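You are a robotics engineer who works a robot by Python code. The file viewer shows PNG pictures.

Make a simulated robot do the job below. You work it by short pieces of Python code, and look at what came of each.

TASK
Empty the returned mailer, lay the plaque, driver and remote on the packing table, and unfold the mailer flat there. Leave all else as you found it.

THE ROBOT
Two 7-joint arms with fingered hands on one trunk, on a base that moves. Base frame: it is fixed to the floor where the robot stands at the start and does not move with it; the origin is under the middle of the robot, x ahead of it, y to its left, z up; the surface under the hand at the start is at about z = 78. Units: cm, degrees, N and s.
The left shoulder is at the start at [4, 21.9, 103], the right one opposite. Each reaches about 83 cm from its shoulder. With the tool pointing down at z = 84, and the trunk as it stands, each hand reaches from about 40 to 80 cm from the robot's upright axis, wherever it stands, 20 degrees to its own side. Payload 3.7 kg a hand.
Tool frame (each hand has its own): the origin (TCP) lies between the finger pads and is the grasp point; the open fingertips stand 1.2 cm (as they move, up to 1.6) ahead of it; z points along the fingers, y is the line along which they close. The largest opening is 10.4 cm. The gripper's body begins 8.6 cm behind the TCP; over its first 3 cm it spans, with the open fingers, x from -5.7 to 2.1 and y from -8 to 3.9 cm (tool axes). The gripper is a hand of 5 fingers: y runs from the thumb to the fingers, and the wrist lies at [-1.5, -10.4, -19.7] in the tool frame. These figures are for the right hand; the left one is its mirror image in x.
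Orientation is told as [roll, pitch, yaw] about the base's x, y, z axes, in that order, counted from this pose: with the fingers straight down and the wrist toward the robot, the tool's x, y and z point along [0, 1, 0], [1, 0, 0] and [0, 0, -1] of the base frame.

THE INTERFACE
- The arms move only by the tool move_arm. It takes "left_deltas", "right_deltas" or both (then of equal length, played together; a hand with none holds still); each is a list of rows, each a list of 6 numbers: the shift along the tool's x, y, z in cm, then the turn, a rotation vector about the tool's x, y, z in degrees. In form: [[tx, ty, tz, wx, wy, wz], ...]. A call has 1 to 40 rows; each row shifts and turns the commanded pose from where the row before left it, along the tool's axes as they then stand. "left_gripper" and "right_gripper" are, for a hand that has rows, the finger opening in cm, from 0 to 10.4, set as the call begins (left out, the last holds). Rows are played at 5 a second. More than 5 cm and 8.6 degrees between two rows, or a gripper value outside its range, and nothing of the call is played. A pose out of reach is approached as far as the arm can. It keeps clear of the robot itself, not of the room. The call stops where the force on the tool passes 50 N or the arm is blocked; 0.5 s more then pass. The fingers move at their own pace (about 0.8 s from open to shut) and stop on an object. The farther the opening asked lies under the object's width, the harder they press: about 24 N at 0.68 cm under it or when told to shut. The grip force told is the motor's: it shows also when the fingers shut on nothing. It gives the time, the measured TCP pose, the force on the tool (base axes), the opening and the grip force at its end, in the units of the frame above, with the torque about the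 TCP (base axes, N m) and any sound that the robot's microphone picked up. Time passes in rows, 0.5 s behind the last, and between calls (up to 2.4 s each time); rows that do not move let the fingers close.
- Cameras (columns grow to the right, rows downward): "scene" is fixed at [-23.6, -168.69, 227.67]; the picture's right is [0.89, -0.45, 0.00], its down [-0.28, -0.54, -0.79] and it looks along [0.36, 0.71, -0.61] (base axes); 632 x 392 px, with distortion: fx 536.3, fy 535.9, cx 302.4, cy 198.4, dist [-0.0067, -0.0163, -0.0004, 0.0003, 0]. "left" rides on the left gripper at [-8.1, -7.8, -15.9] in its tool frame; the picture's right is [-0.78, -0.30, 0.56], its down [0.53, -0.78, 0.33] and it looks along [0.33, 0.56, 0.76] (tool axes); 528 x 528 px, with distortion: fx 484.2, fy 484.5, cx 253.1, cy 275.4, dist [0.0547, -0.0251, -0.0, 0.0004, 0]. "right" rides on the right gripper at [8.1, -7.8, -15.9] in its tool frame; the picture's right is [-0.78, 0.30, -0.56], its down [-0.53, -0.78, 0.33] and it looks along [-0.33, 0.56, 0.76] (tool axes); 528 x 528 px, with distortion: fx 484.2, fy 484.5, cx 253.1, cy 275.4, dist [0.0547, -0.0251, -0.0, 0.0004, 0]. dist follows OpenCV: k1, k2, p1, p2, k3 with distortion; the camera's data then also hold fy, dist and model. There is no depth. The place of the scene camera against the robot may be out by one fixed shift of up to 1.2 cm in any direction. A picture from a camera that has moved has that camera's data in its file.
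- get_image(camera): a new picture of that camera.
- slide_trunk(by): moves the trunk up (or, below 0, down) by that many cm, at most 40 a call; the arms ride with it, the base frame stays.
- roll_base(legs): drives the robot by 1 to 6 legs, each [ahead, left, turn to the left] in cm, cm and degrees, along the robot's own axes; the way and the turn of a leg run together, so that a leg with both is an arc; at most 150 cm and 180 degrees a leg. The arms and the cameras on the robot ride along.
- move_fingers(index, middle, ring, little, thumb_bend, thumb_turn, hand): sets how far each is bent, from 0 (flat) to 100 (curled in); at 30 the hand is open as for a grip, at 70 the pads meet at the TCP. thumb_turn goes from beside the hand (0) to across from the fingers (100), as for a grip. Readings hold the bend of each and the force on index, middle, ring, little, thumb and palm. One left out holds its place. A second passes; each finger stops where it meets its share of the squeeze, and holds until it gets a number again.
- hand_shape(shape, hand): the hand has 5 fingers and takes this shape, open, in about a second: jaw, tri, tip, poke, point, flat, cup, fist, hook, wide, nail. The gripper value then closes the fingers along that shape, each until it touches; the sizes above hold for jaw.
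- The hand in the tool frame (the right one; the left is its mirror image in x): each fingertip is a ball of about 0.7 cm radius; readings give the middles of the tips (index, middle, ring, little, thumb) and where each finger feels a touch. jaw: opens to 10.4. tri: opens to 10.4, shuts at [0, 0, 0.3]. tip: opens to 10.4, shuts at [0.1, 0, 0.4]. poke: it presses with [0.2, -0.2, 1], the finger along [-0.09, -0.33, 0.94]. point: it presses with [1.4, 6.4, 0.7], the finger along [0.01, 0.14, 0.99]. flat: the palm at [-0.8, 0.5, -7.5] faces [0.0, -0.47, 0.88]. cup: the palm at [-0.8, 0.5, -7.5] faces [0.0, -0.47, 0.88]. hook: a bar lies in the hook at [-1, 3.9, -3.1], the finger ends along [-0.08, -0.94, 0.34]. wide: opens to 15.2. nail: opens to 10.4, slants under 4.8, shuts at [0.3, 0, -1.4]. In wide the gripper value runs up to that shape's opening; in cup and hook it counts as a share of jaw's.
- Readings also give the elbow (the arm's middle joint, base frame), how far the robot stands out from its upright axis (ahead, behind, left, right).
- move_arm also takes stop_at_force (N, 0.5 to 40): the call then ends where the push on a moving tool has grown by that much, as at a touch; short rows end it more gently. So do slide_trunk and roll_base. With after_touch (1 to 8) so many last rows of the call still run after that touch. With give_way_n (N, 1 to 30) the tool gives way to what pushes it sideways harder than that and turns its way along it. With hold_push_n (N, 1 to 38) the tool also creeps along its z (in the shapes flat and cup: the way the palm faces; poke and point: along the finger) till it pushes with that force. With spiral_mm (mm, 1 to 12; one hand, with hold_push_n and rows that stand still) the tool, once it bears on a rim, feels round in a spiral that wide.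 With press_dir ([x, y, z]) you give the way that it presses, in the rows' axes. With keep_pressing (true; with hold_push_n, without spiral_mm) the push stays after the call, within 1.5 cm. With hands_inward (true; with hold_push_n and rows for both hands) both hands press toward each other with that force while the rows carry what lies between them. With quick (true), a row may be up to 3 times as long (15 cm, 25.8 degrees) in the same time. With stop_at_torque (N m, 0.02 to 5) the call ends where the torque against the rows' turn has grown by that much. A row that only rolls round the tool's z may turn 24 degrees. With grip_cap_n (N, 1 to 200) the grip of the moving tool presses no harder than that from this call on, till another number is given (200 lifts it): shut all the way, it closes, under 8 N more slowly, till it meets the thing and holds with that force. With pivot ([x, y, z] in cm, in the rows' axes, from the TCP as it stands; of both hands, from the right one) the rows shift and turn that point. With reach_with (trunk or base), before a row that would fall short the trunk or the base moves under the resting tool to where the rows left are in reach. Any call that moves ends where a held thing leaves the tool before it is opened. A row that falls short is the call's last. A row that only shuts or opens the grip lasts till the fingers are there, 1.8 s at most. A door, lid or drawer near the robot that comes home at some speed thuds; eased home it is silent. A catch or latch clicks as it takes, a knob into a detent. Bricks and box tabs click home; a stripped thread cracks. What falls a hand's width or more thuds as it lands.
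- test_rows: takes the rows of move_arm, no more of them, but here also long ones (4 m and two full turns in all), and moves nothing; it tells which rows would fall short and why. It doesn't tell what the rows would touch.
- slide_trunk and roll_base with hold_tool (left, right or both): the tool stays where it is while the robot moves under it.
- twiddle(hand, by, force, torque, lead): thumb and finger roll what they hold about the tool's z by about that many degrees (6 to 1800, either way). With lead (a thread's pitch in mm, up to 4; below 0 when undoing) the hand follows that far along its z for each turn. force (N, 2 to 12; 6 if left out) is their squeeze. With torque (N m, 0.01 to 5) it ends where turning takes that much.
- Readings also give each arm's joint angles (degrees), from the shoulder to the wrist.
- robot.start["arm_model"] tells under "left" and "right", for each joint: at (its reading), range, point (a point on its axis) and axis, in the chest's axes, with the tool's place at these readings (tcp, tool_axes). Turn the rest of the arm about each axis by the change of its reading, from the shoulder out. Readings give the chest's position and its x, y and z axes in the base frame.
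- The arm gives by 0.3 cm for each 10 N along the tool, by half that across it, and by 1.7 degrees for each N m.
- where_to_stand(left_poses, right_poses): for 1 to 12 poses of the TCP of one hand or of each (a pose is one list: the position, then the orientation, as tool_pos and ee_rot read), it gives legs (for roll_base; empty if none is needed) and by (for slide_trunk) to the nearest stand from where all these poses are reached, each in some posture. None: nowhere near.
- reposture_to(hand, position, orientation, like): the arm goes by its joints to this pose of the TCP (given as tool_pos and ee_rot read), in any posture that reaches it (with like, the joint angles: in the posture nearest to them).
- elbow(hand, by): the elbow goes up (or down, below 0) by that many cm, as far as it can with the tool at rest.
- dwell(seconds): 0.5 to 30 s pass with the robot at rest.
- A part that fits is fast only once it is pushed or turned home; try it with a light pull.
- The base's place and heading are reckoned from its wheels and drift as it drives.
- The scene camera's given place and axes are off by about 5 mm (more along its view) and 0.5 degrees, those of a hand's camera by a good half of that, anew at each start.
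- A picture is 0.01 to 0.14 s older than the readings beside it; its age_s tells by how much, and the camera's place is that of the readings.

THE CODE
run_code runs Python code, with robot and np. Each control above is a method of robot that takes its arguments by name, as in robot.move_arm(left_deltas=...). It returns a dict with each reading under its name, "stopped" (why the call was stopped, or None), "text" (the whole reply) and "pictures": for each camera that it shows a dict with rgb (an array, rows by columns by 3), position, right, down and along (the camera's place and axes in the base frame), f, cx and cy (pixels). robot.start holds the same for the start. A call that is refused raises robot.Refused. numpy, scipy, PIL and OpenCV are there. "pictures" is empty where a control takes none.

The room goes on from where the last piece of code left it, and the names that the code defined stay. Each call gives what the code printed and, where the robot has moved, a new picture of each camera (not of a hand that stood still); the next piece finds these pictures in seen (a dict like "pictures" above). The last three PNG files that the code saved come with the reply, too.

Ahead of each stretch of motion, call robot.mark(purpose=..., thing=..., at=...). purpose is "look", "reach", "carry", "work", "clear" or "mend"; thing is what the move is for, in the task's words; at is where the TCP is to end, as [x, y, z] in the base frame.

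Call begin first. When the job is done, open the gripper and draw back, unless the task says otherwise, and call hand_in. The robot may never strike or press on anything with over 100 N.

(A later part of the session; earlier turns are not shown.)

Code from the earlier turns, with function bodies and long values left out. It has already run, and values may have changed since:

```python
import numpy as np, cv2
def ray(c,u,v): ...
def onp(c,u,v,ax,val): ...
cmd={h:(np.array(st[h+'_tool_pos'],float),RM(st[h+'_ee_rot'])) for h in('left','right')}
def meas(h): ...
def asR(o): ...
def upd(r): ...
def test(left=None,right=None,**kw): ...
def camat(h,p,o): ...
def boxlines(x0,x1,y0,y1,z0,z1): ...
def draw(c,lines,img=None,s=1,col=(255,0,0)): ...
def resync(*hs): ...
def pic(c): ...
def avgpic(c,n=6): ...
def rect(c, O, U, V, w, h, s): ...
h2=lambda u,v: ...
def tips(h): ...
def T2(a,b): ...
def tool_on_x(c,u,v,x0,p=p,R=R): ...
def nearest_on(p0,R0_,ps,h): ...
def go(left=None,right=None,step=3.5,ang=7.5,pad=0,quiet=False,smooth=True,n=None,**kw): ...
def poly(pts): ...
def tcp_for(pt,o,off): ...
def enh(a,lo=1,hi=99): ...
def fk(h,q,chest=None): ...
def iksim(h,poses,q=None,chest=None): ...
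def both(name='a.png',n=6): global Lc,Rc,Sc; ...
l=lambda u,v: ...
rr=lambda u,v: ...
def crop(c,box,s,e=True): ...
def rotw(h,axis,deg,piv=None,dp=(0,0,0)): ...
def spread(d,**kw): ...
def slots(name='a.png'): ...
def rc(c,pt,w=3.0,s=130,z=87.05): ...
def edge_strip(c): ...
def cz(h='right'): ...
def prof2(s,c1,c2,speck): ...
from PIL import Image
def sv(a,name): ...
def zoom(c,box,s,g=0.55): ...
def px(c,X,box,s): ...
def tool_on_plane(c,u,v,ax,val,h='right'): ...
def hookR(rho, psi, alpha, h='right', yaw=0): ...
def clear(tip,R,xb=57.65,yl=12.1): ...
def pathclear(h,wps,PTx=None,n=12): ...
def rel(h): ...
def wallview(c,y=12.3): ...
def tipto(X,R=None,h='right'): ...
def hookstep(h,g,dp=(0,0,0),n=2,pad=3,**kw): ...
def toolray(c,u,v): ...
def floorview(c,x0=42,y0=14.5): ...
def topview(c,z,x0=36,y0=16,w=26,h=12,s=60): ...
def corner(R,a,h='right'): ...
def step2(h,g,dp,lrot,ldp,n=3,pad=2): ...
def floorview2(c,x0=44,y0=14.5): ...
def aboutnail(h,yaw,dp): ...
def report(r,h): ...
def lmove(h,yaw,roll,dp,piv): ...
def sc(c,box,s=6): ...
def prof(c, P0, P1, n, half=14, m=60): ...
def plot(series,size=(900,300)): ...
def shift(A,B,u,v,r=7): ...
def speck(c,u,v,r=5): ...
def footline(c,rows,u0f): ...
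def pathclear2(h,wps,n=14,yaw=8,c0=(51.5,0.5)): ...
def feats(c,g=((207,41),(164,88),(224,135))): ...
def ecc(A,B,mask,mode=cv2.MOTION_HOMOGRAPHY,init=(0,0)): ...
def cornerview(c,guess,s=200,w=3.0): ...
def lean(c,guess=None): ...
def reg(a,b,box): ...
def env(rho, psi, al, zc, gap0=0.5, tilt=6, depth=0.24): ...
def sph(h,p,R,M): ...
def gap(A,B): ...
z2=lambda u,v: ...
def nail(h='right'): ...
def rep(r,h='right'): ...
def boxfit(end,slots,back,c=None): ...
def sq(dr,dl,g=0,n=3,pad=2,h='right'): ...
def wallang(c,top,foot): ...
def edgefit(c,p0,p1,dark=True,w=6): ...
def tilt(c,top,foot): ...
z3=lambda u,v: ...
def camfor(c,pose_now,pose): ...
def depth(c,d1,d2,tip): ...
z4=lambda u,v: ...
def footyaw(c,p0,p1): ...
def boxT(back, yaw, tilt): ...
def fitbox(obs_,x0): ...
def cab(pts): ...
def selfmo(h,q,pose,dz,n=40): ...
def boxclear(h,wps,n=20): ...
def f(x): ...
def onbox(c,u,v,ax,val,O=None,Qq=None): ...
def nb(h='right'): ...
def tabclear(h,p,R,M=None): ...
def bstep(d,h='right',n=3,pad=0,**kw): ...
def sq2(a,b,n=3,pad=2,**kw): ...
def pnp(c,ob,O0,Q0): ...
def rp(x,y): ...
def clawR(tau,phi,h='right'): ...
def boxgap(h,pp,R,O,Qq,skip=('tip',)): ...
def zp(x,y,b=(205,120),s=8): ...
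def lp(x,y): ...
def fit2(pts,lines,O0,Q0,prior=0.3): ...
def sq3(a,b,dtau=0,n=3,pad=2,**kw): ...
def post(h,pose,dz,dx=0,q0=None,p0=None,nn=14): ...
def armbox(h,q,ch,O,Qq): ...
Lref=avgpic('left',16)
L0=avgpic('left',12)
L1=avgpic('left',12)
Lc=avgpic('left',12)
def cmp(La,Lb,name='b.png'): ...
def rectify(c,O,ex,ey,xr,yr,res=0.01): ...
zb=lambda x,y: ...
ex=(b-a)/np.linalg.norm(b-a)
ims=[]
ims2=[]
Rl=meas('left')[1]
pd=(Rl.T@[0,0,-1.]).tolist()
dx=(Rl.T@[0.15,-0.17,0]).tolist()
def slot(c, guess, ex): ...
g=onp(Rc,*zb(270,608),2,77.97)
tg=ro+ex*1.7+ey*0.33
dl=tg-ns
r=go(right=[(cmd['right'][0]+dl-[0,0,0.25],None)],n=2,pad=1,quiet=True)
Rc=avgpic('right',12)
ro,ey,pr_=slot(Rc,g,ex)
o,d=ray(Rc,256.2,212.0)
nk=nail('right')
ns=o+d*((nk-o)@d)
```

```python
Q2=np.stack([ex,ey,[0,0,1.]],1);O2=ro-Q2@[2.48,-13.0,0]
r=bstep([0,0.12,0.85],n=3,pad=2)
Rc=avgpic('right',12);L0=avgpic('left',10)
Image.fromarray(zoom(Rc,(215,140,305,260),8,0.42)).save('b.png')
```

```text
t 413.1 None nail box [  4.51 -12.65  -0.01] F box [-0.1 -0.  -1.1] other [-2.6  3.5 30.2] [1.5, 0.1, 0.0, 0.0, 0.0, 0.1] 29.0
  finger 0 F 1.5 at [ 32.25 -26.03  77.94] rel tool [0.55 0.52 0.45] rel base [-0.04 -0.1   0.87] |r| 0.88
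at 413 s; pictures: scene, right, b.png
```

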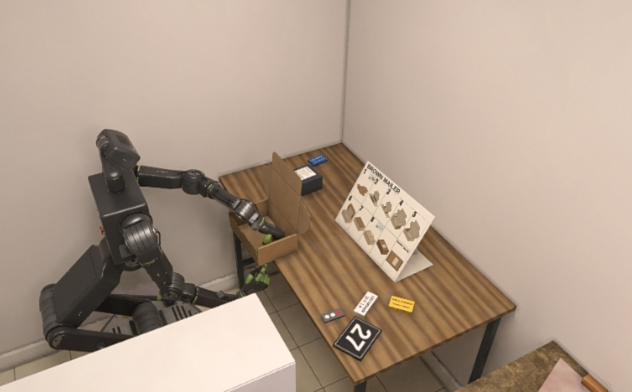

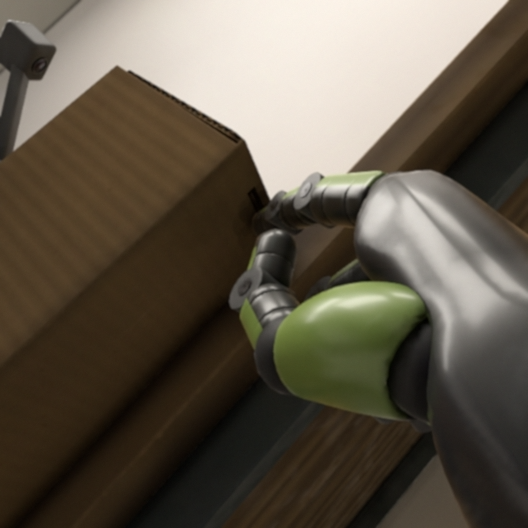

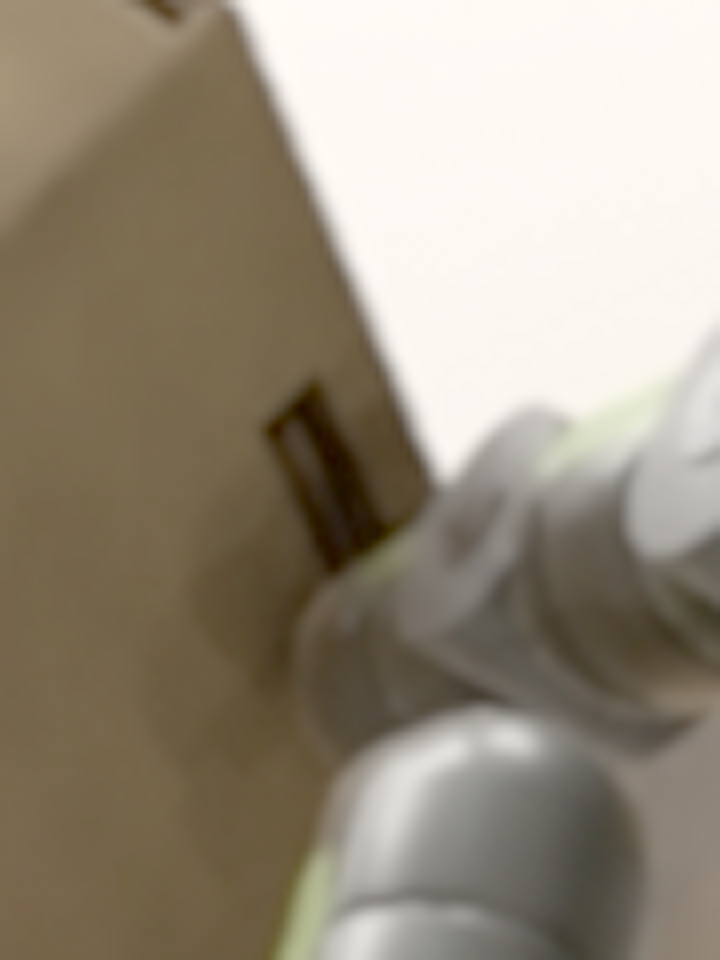

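```python
def look(La):
    global Rc,Lc
    Rc=avgpic('right',10);Lc=avgpic('left',10)
    Image.fromarray(np.hstack([zoom(Rc,(225,160,295,249),9,0.42)[:770],zoom(La,(103,45,153,115),11,1.4),zoom(Lc,(103,45,153,115),11,1.4)])).save('b.png')
r=bstep([-0.2,0.25,0.65],n=3,pad=2);look(L0)
```

```text
t 414.6 None nail box [  4.39 -12.43  -0.03] F box [ -1.5  -2.  -11.6] other [-3.7  5.6 31.4] [12.7, 0.0, 0.1, 0.0, 0.0, 0.0] 30.0
  finger 0 F 12.7 at [ 32.23 -25.74  77.98] rel tool [0.51 0.5  0.58] rel base [ 0.07 -0.04  0.92] |r| 0.92
at 415 s; pictures: scene, right, b.png
```

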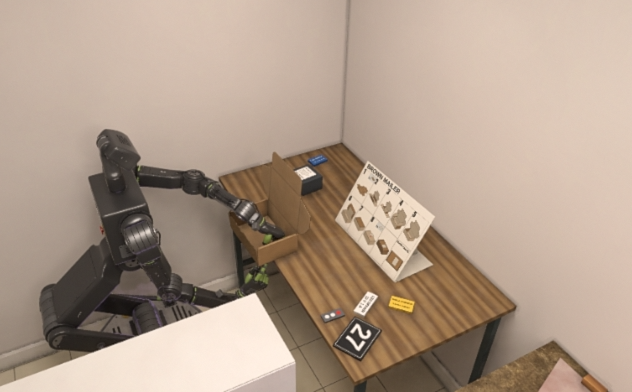

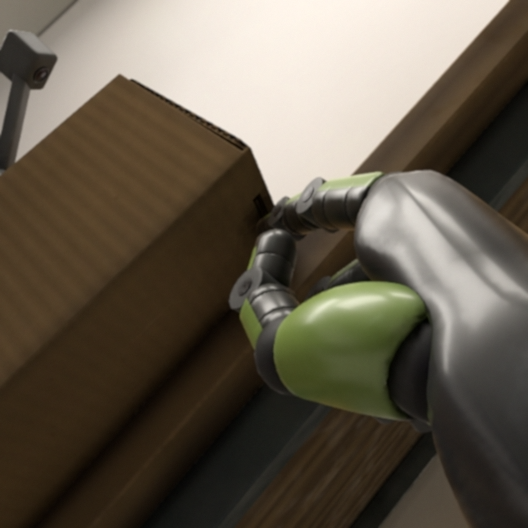

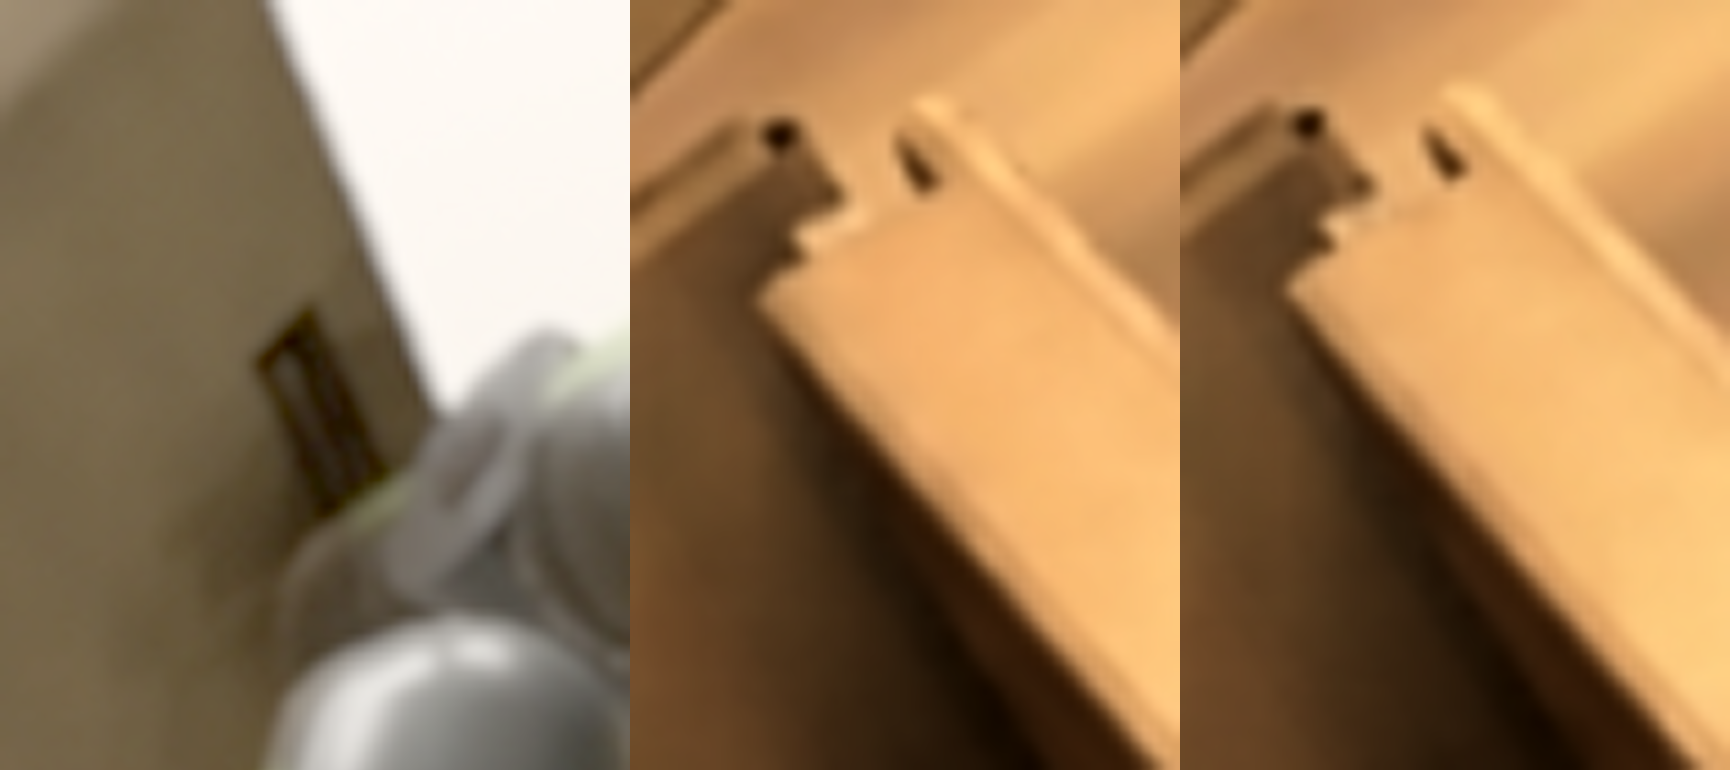

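```python
r=bstep([0.15,-0.25,-0.6],n=2,pad=0)
r=bstep([0,-0.2,0.1],n=1,pad=2);look(L0)
```

```text
t 415.5 None nail box [  4.42 -12.45  -0.  ] F box [ 2.5 -1.1 -7.7] other [-5.3  5.2 30.1] [8.2, 0.1, 0.0, 0.0, 0.0, 0.0] 30.0
  finger 0 F 8.2 at [ 32.19 -25.84  78.  ] rel tool [0.55 0.56 0.49] rel base [-0.01 -0.12  0.92] |r| 0.93
t 416.6 None nail box [  4.59 -12.34  -0.02] F box [ 1.9  0.3 -8.3] other [-5.1  4.9 31. ] [7.1, 0.0, 0.0, 0.1, 0.1, 0.1] 31.0
  finger 0 F 7.1 at [ 32.44 -25.75  78.  ] rel tool [0.48 0.61 0.54] rel base [ 0.09 -0.14  0.93] |r| 0.95
at 417 s; pictures: scene, right, b.png
```

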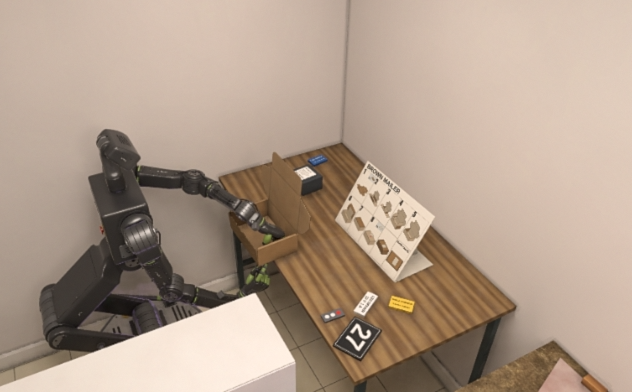

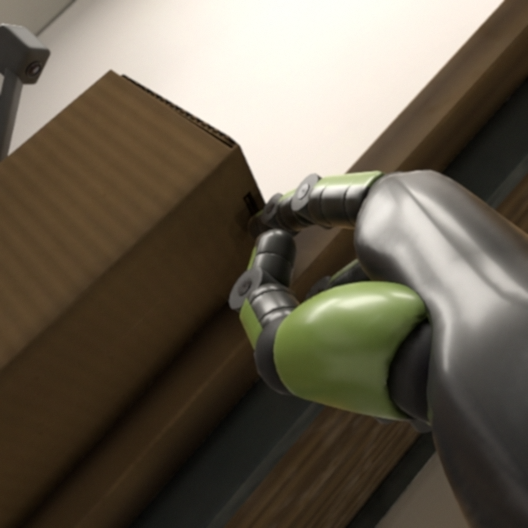

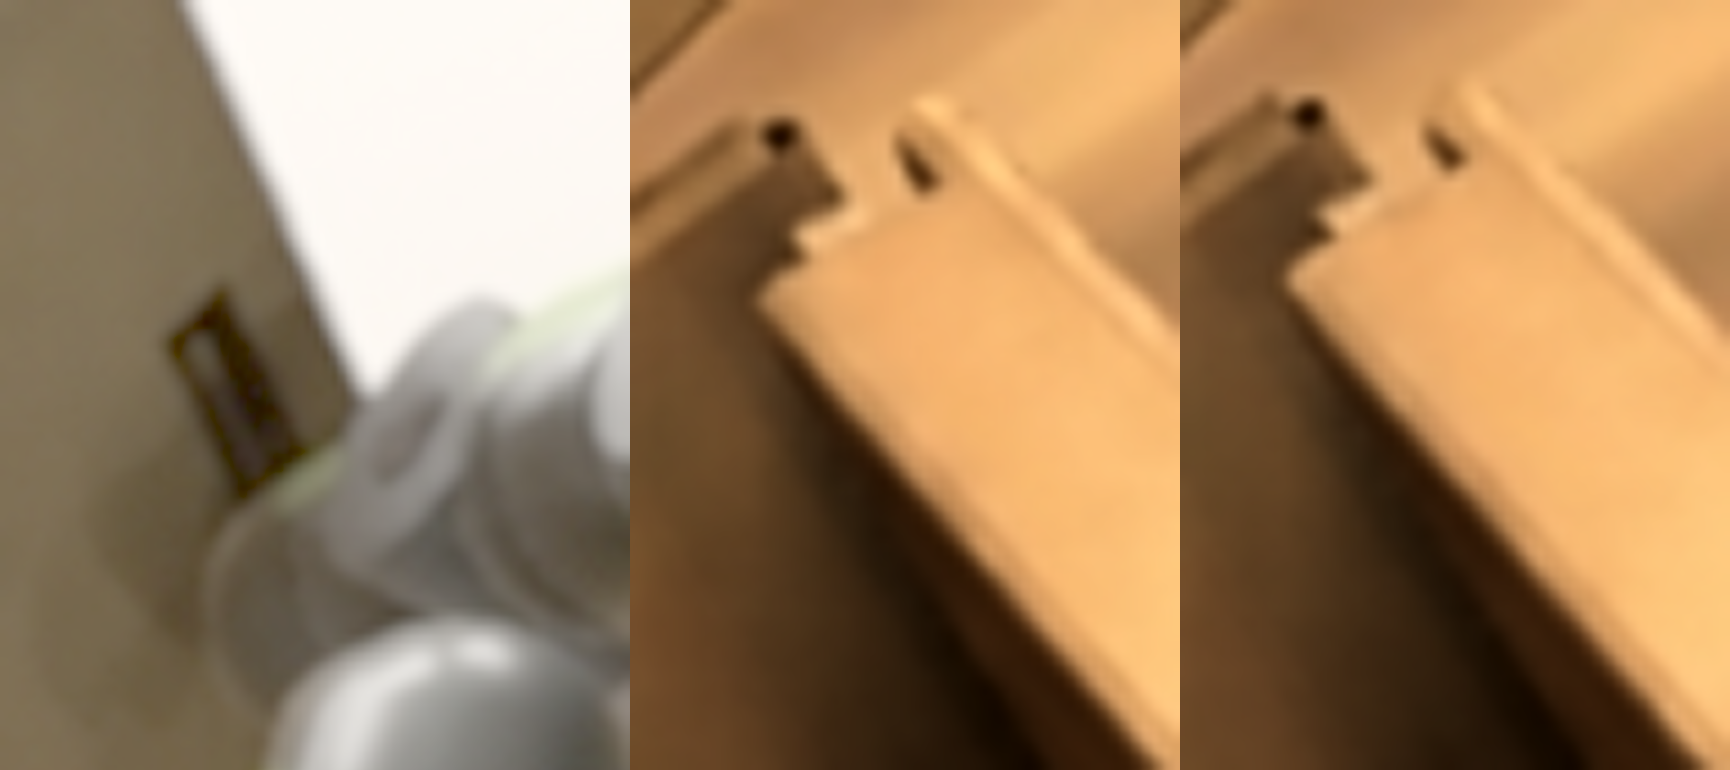

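```python
r=bstep([-0.15,-0.3,-0.1],n=2,pad=2);look(L0)
```

```text
t 417.9 None nail box [  4.36 -12.95   0.16] F box [ 1.   2.2 -4.7] other [-4.7  3.9 31.2] [4.7, 0.0, 0.0, 0.0, 0.0, 0.1] 29.0
  finger 0 F 4.7 at [ 32.15 -26.34  78.13] rel tool [0.53 0.54 0.47] rel base [-0.01 -0.11  0.88] |r| 0.89
at 418 s; pictures: scene, right, b.png
```

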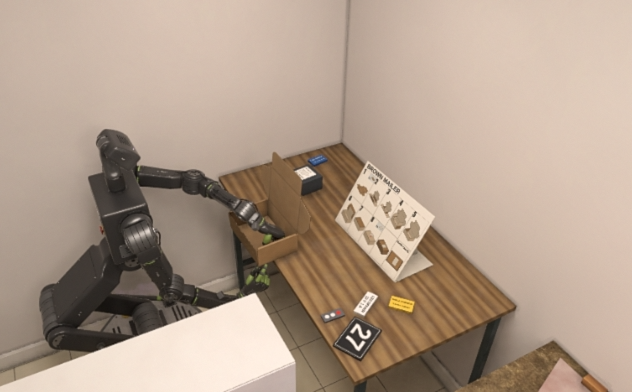

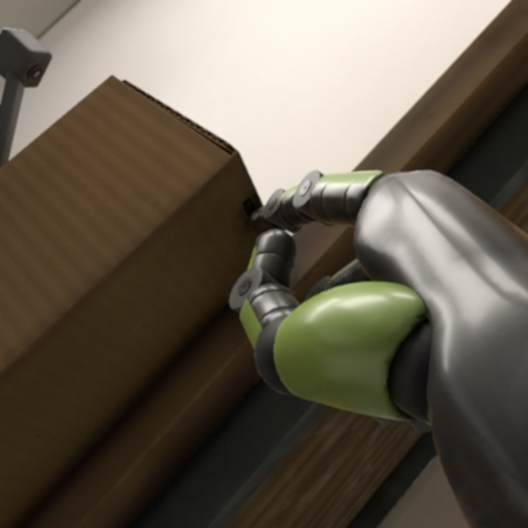

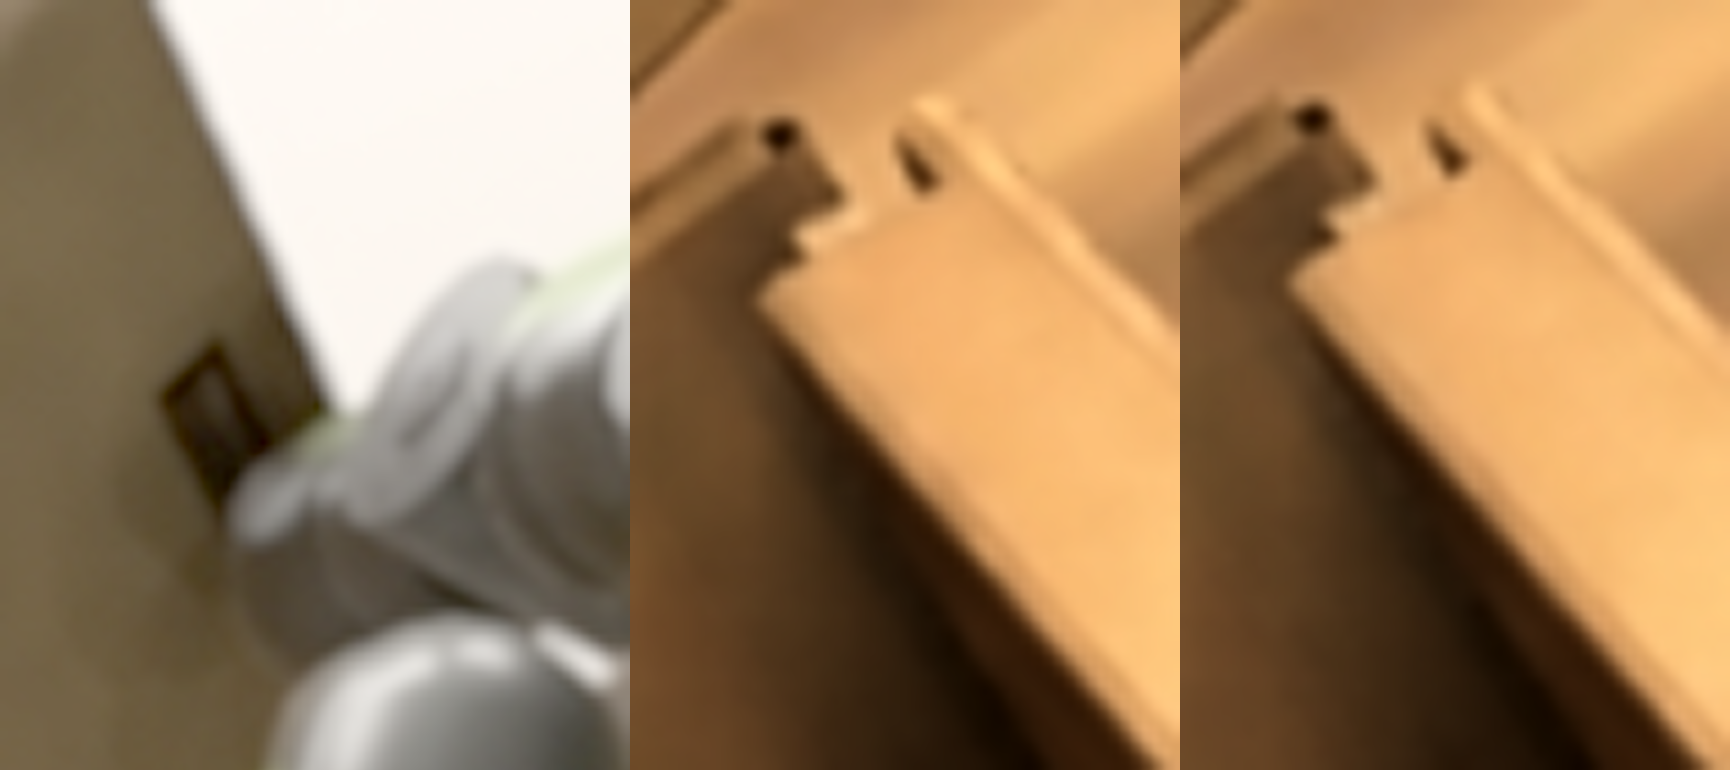

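```python
r=bstep([-0.1,0.45,0.55],n=3,pad=2);look(L0)
```

```text
t 419.4 None nail box [  4.23 -12.73   0.22] F box [ -0.7  -0.  -11.8] other [-4.6  5.1 31.6] [13.0, 0.0, 0.0, 0.0, 0.1, 0.0] 29.0
  finger 0 F 13.0 at [ 31.97 -26.26  78.21] rel tool [0.55 0.65 0.4 ] rel base [-0.04 -0.25  0.91] |r| 0.94
at 419 s; pictures: scene, right, b.png
```

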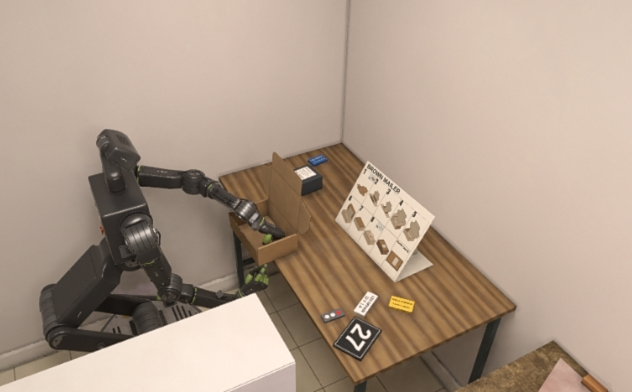

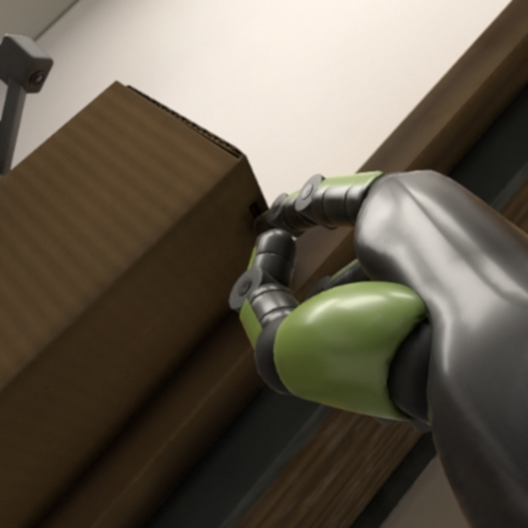

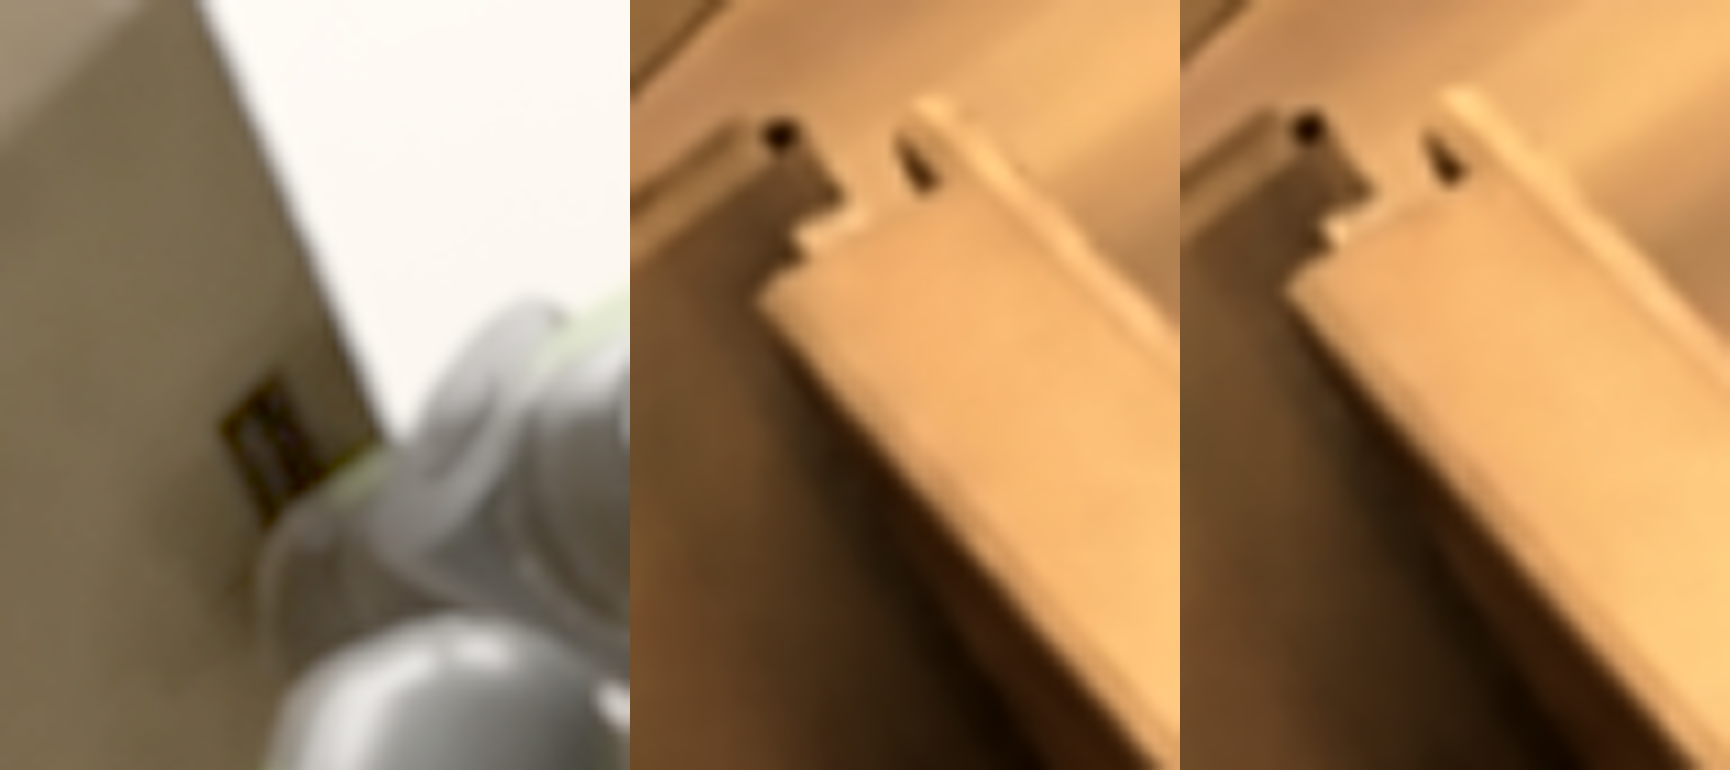

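```python
r=bstep([-0.1,0.3,0.45],n=3,pad=3);look(L0)
```

```text
t 421.1 None nail box [  4.15 -12.92   0.27] F box [  1.7  -2.4 -19.6] other [-4.2  4.5 31.1] [19.4, 0.0, 0.0, 0.1, 0.0, 0.0] 28.0
  finger 0 F 19.4 at [ 32.1  -26.24  78.18] rel tool [0.39 0.47 0.57] rel base [ 0.15 -0.05  0.82] |r| 0.84
at 421 s; pictures: scene, b.png
```

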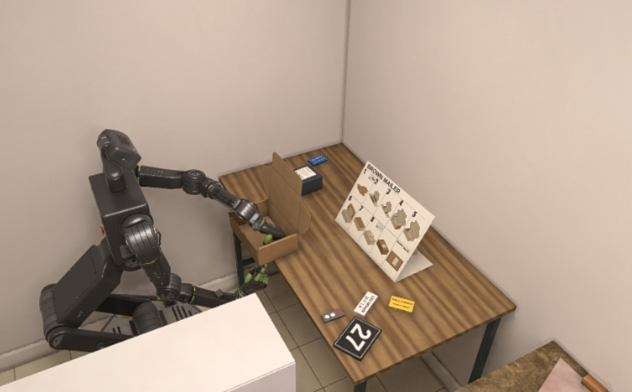

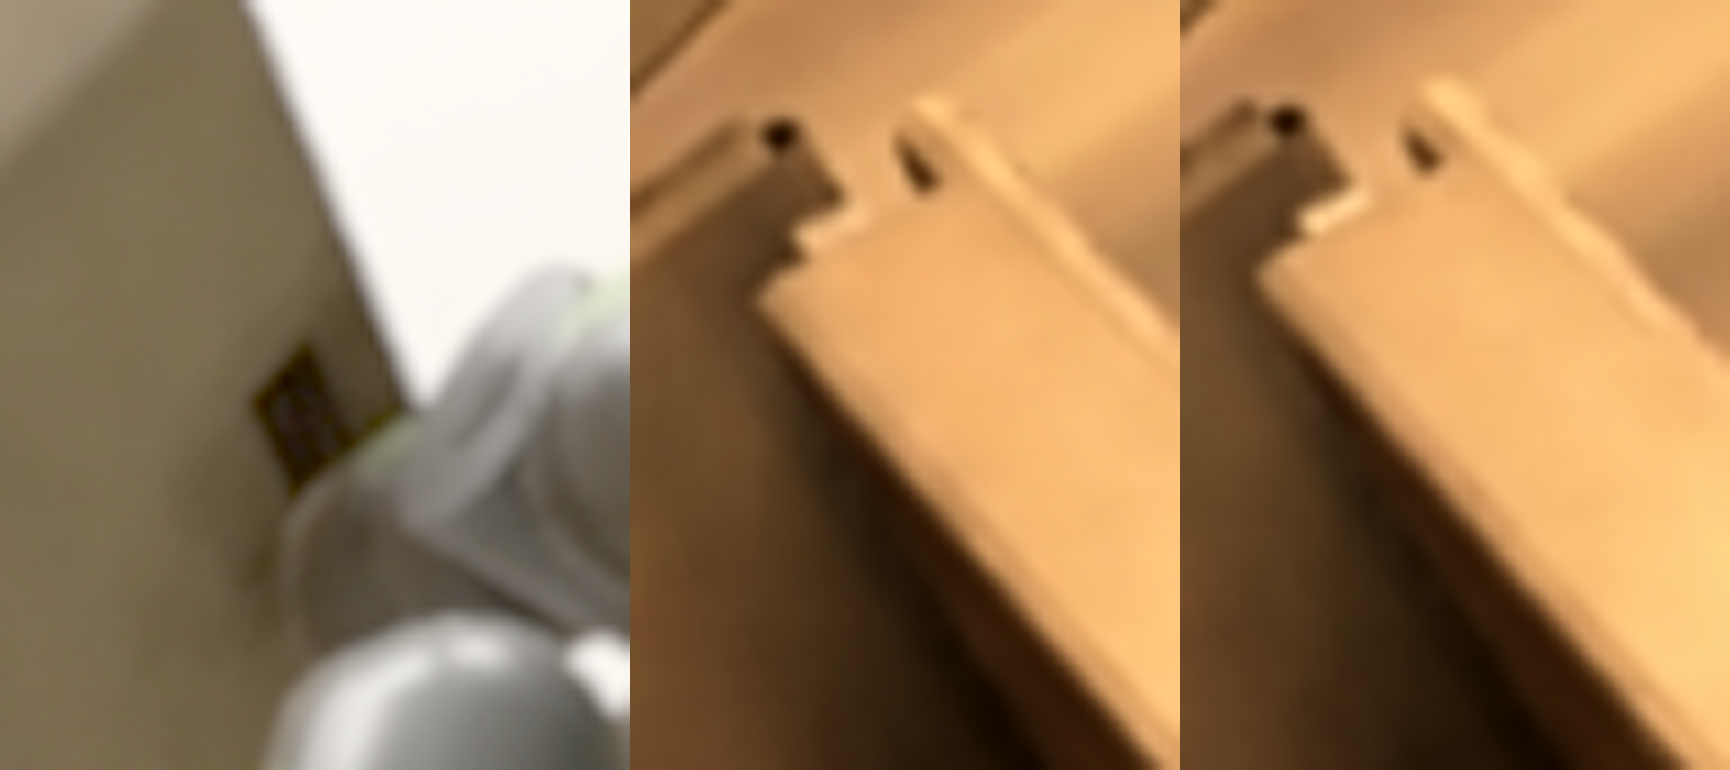

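```python
L1=Lc
r=robot.dwell(seconds=3);upd(r);print(r['right_mean force'],r['left_mean force'],r['right_finger forces'][0],r['right_bend'][0]);rel('right');look(L1)
```

```text
[4.52, -4.67, -20.8] [-4.09, 4.23, 30.74] 20.1 29.0
  finger 0 F 20.1 at [ 32.19 -26.06  78.28] rel tool [0.44 0.51 0.45] rel base [ 0.05 -0.14  0.8 ] |r| 0.81
at 424 s; pictures: scene, right, b.png
```

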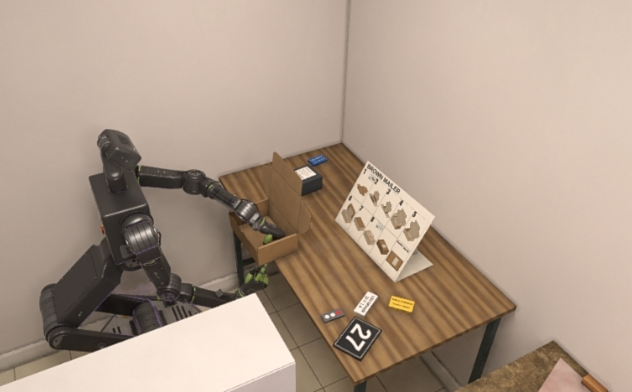

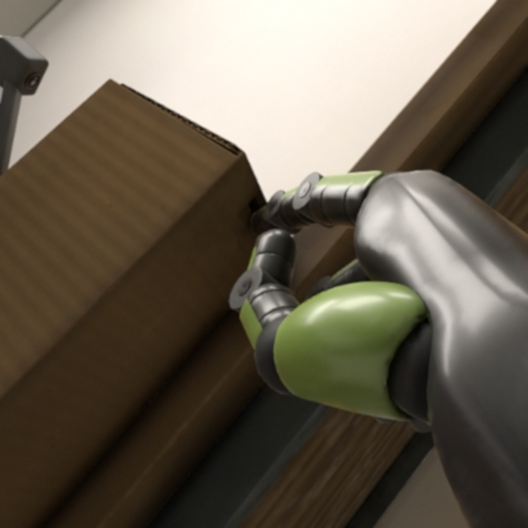

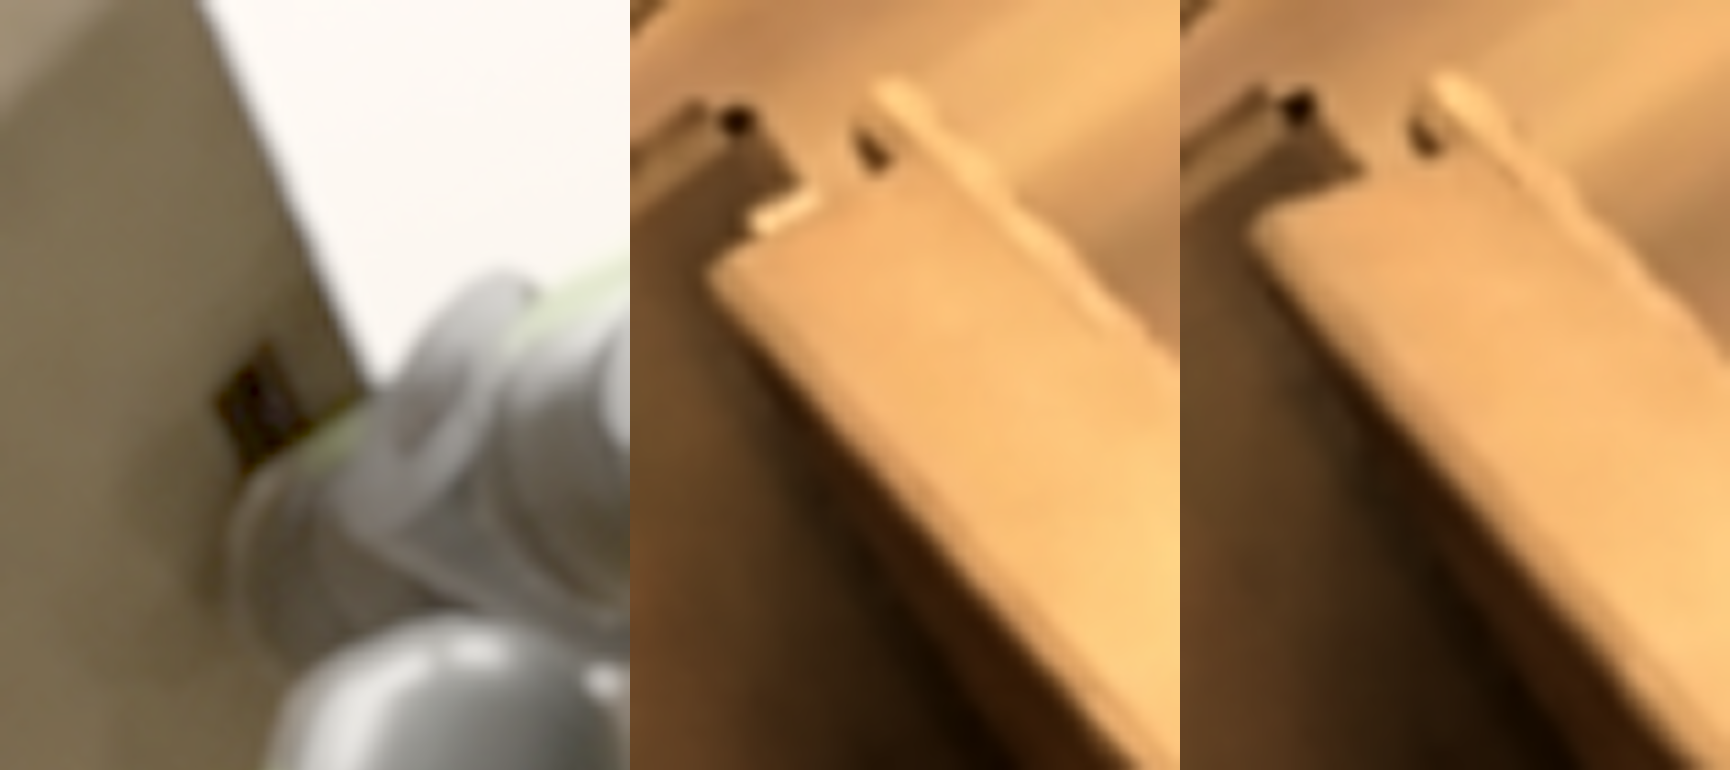

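```python
L2=Lc
r=robot.dwell(seconds=2);upd(r);print(r['right_mean force'],r['left_mean force'],r['right_finger forces'][0],r['right_bend'][0]);rel('right');look(L2)
print([l for l in r['text'].split('\n')][-3:])
Image.fromarray(np.hstack([zoom(c,(160,180,400,460),2.5,0.5) for c in (L1,L2,Lc)])).save('a.png')
```

```text
[4.72, -4.98, -19.96] [-5.06, 5.93, 31.4] 20.1 29.0
  finger 0 F 20.1 at [ 32.15 -26.14  78.35] rel tool [0.48 0.6  0.44] rel base [ 0.03 -0.22  0.86] |r| 0.89
['stands out: [58.4, 41.6, 28.8, 32.9]', 'chest position: [-14.94, 3.83, 102.18]', 'chest axes: [[1.0, -0.004, 0.0002], [0.004, 1.0, 0.0007], [-0.0002, -0.0007, 1.0]]']
at 426 s; pictures: scene, b.png, a.png
```

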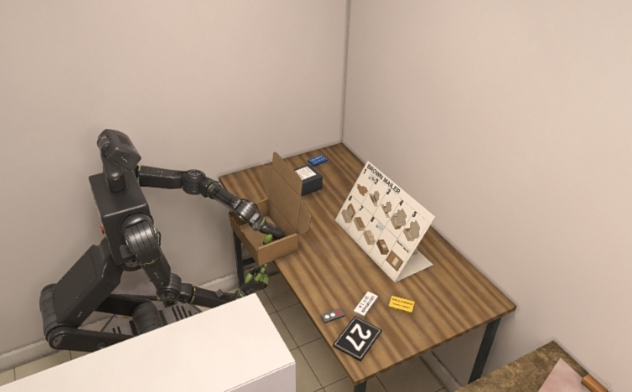

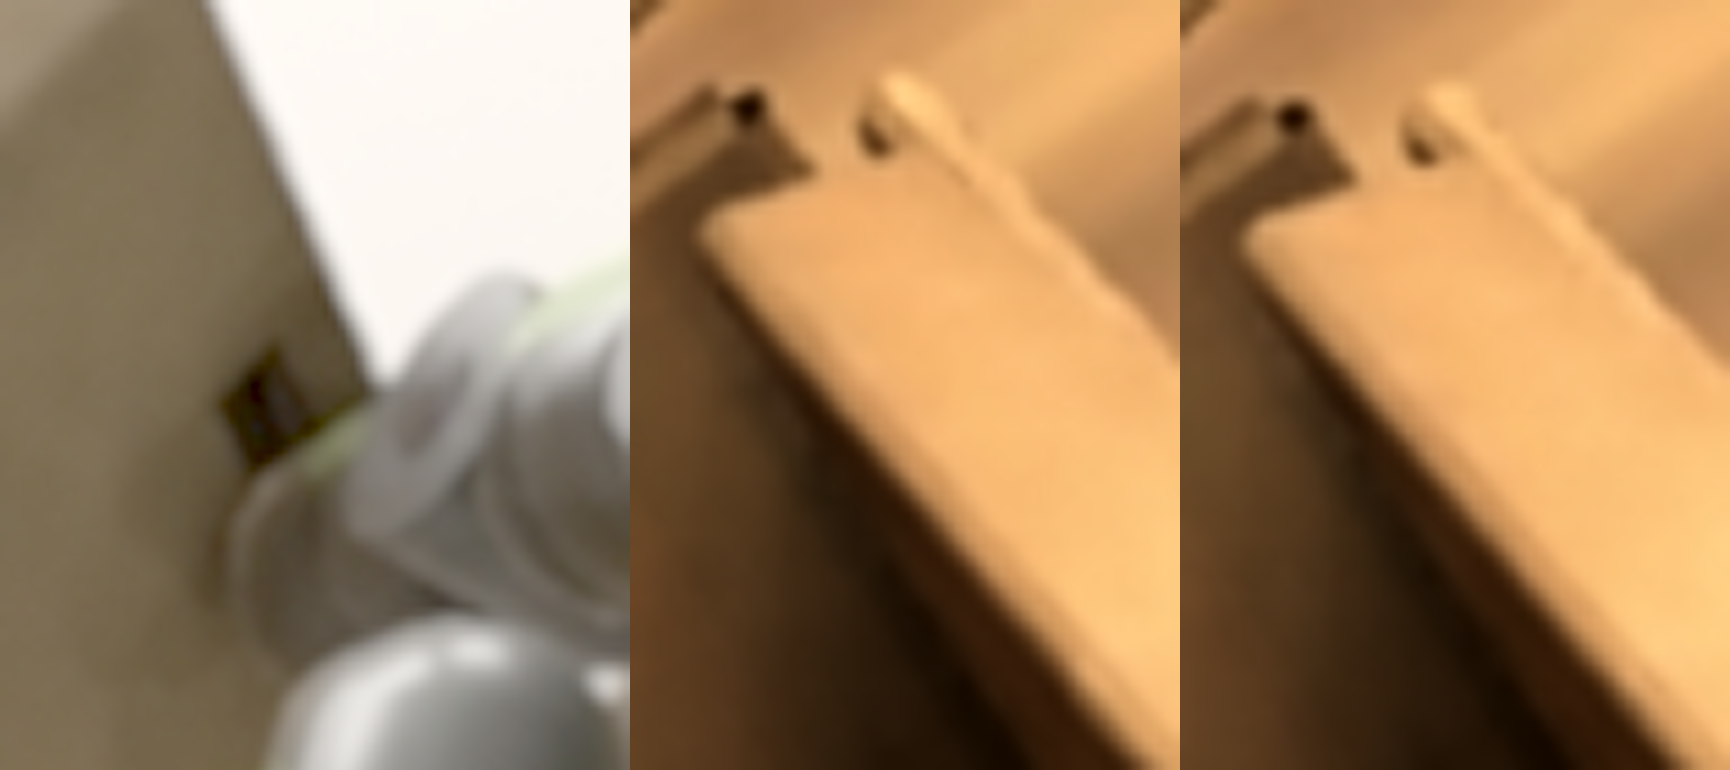

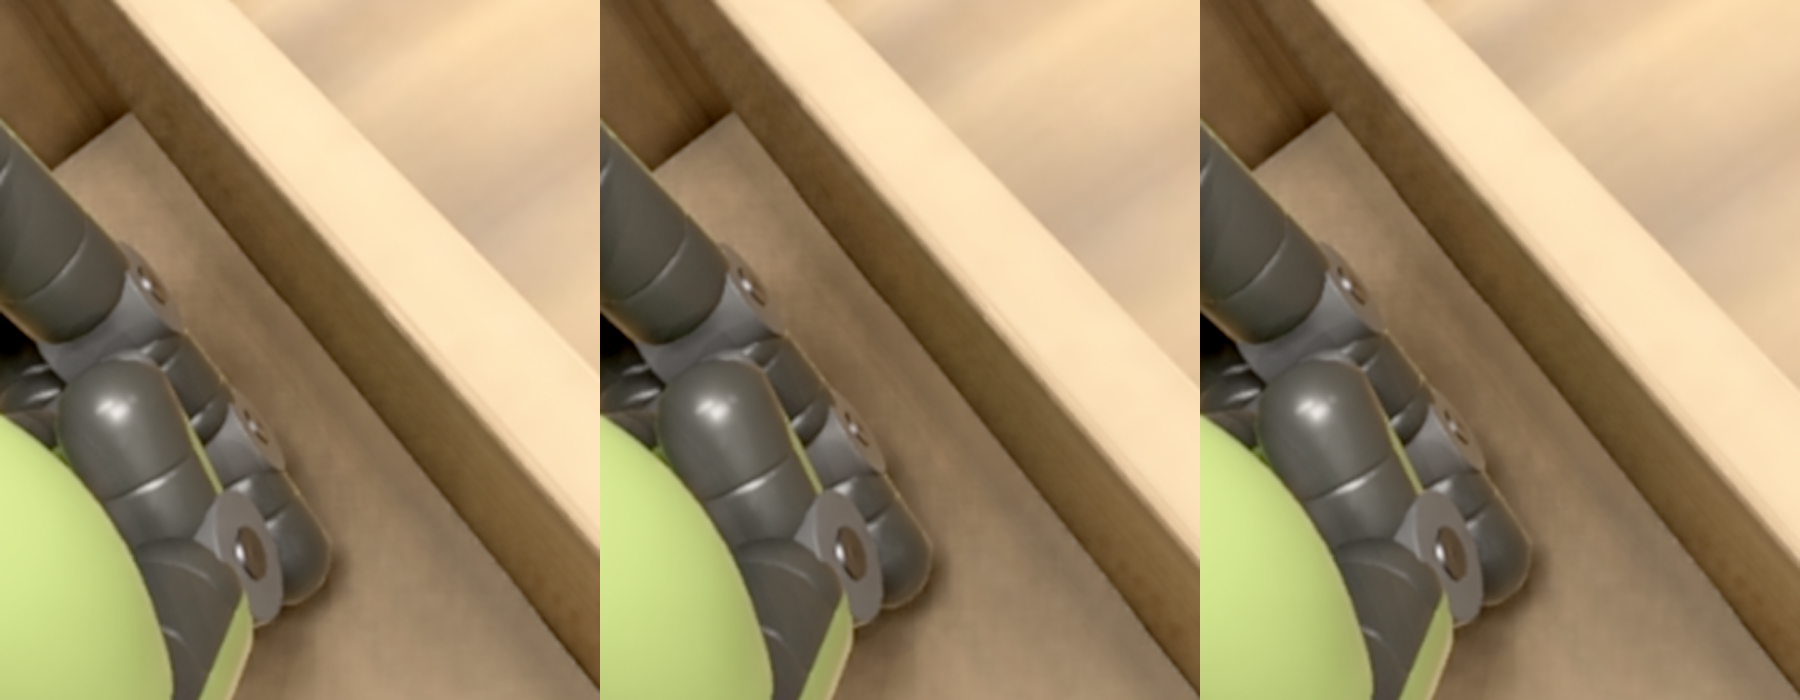

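```python
Rl=meas('left')[1];pd=(Rl.T@[0,0,-1.]).tolist()
r=robot.move_arm(left_deltas=[[0.]*6]*3,hold_push_n=38,press_dir=pd,keep_pressing=True);upd(r);print(r['stopped'],r['left_force'],r['right_force'],r['left_bend'][0],tips('left')[0])
if not r['stopped']:
    L3=Lc
    r=bstep([0,0.05,0.45],n=3,pad=4);look(L3)
    Image.fromarray(np.hstack([zoom(c,(160,180,400,460),2.5,0.5) for c in (L3,Lc)])).save('a.png')
```

```text
None [-4.7, 6.2, 37.0] [4.4, -5.3, -21.3] 79.0 [ 36.55 -23.25  79.07]
t 428.9 None nail box [  4.26 -12.46   0.25] F box [  2.2  -5.7 -24.8] other [-0.7  4.3 35.7] [25.5, 0.0, 0.0, 0.1, 0.0, 0.0] 31.0
  finger 0 F 25.5 at [ 32.01 -25.79  78.13] rel tool [0.49 0.43 0.44] rel base [-0.01 -0.07  0.78] |r| 0.79
at 429 s; pictures: scene, right, left, b.png, a.png
```

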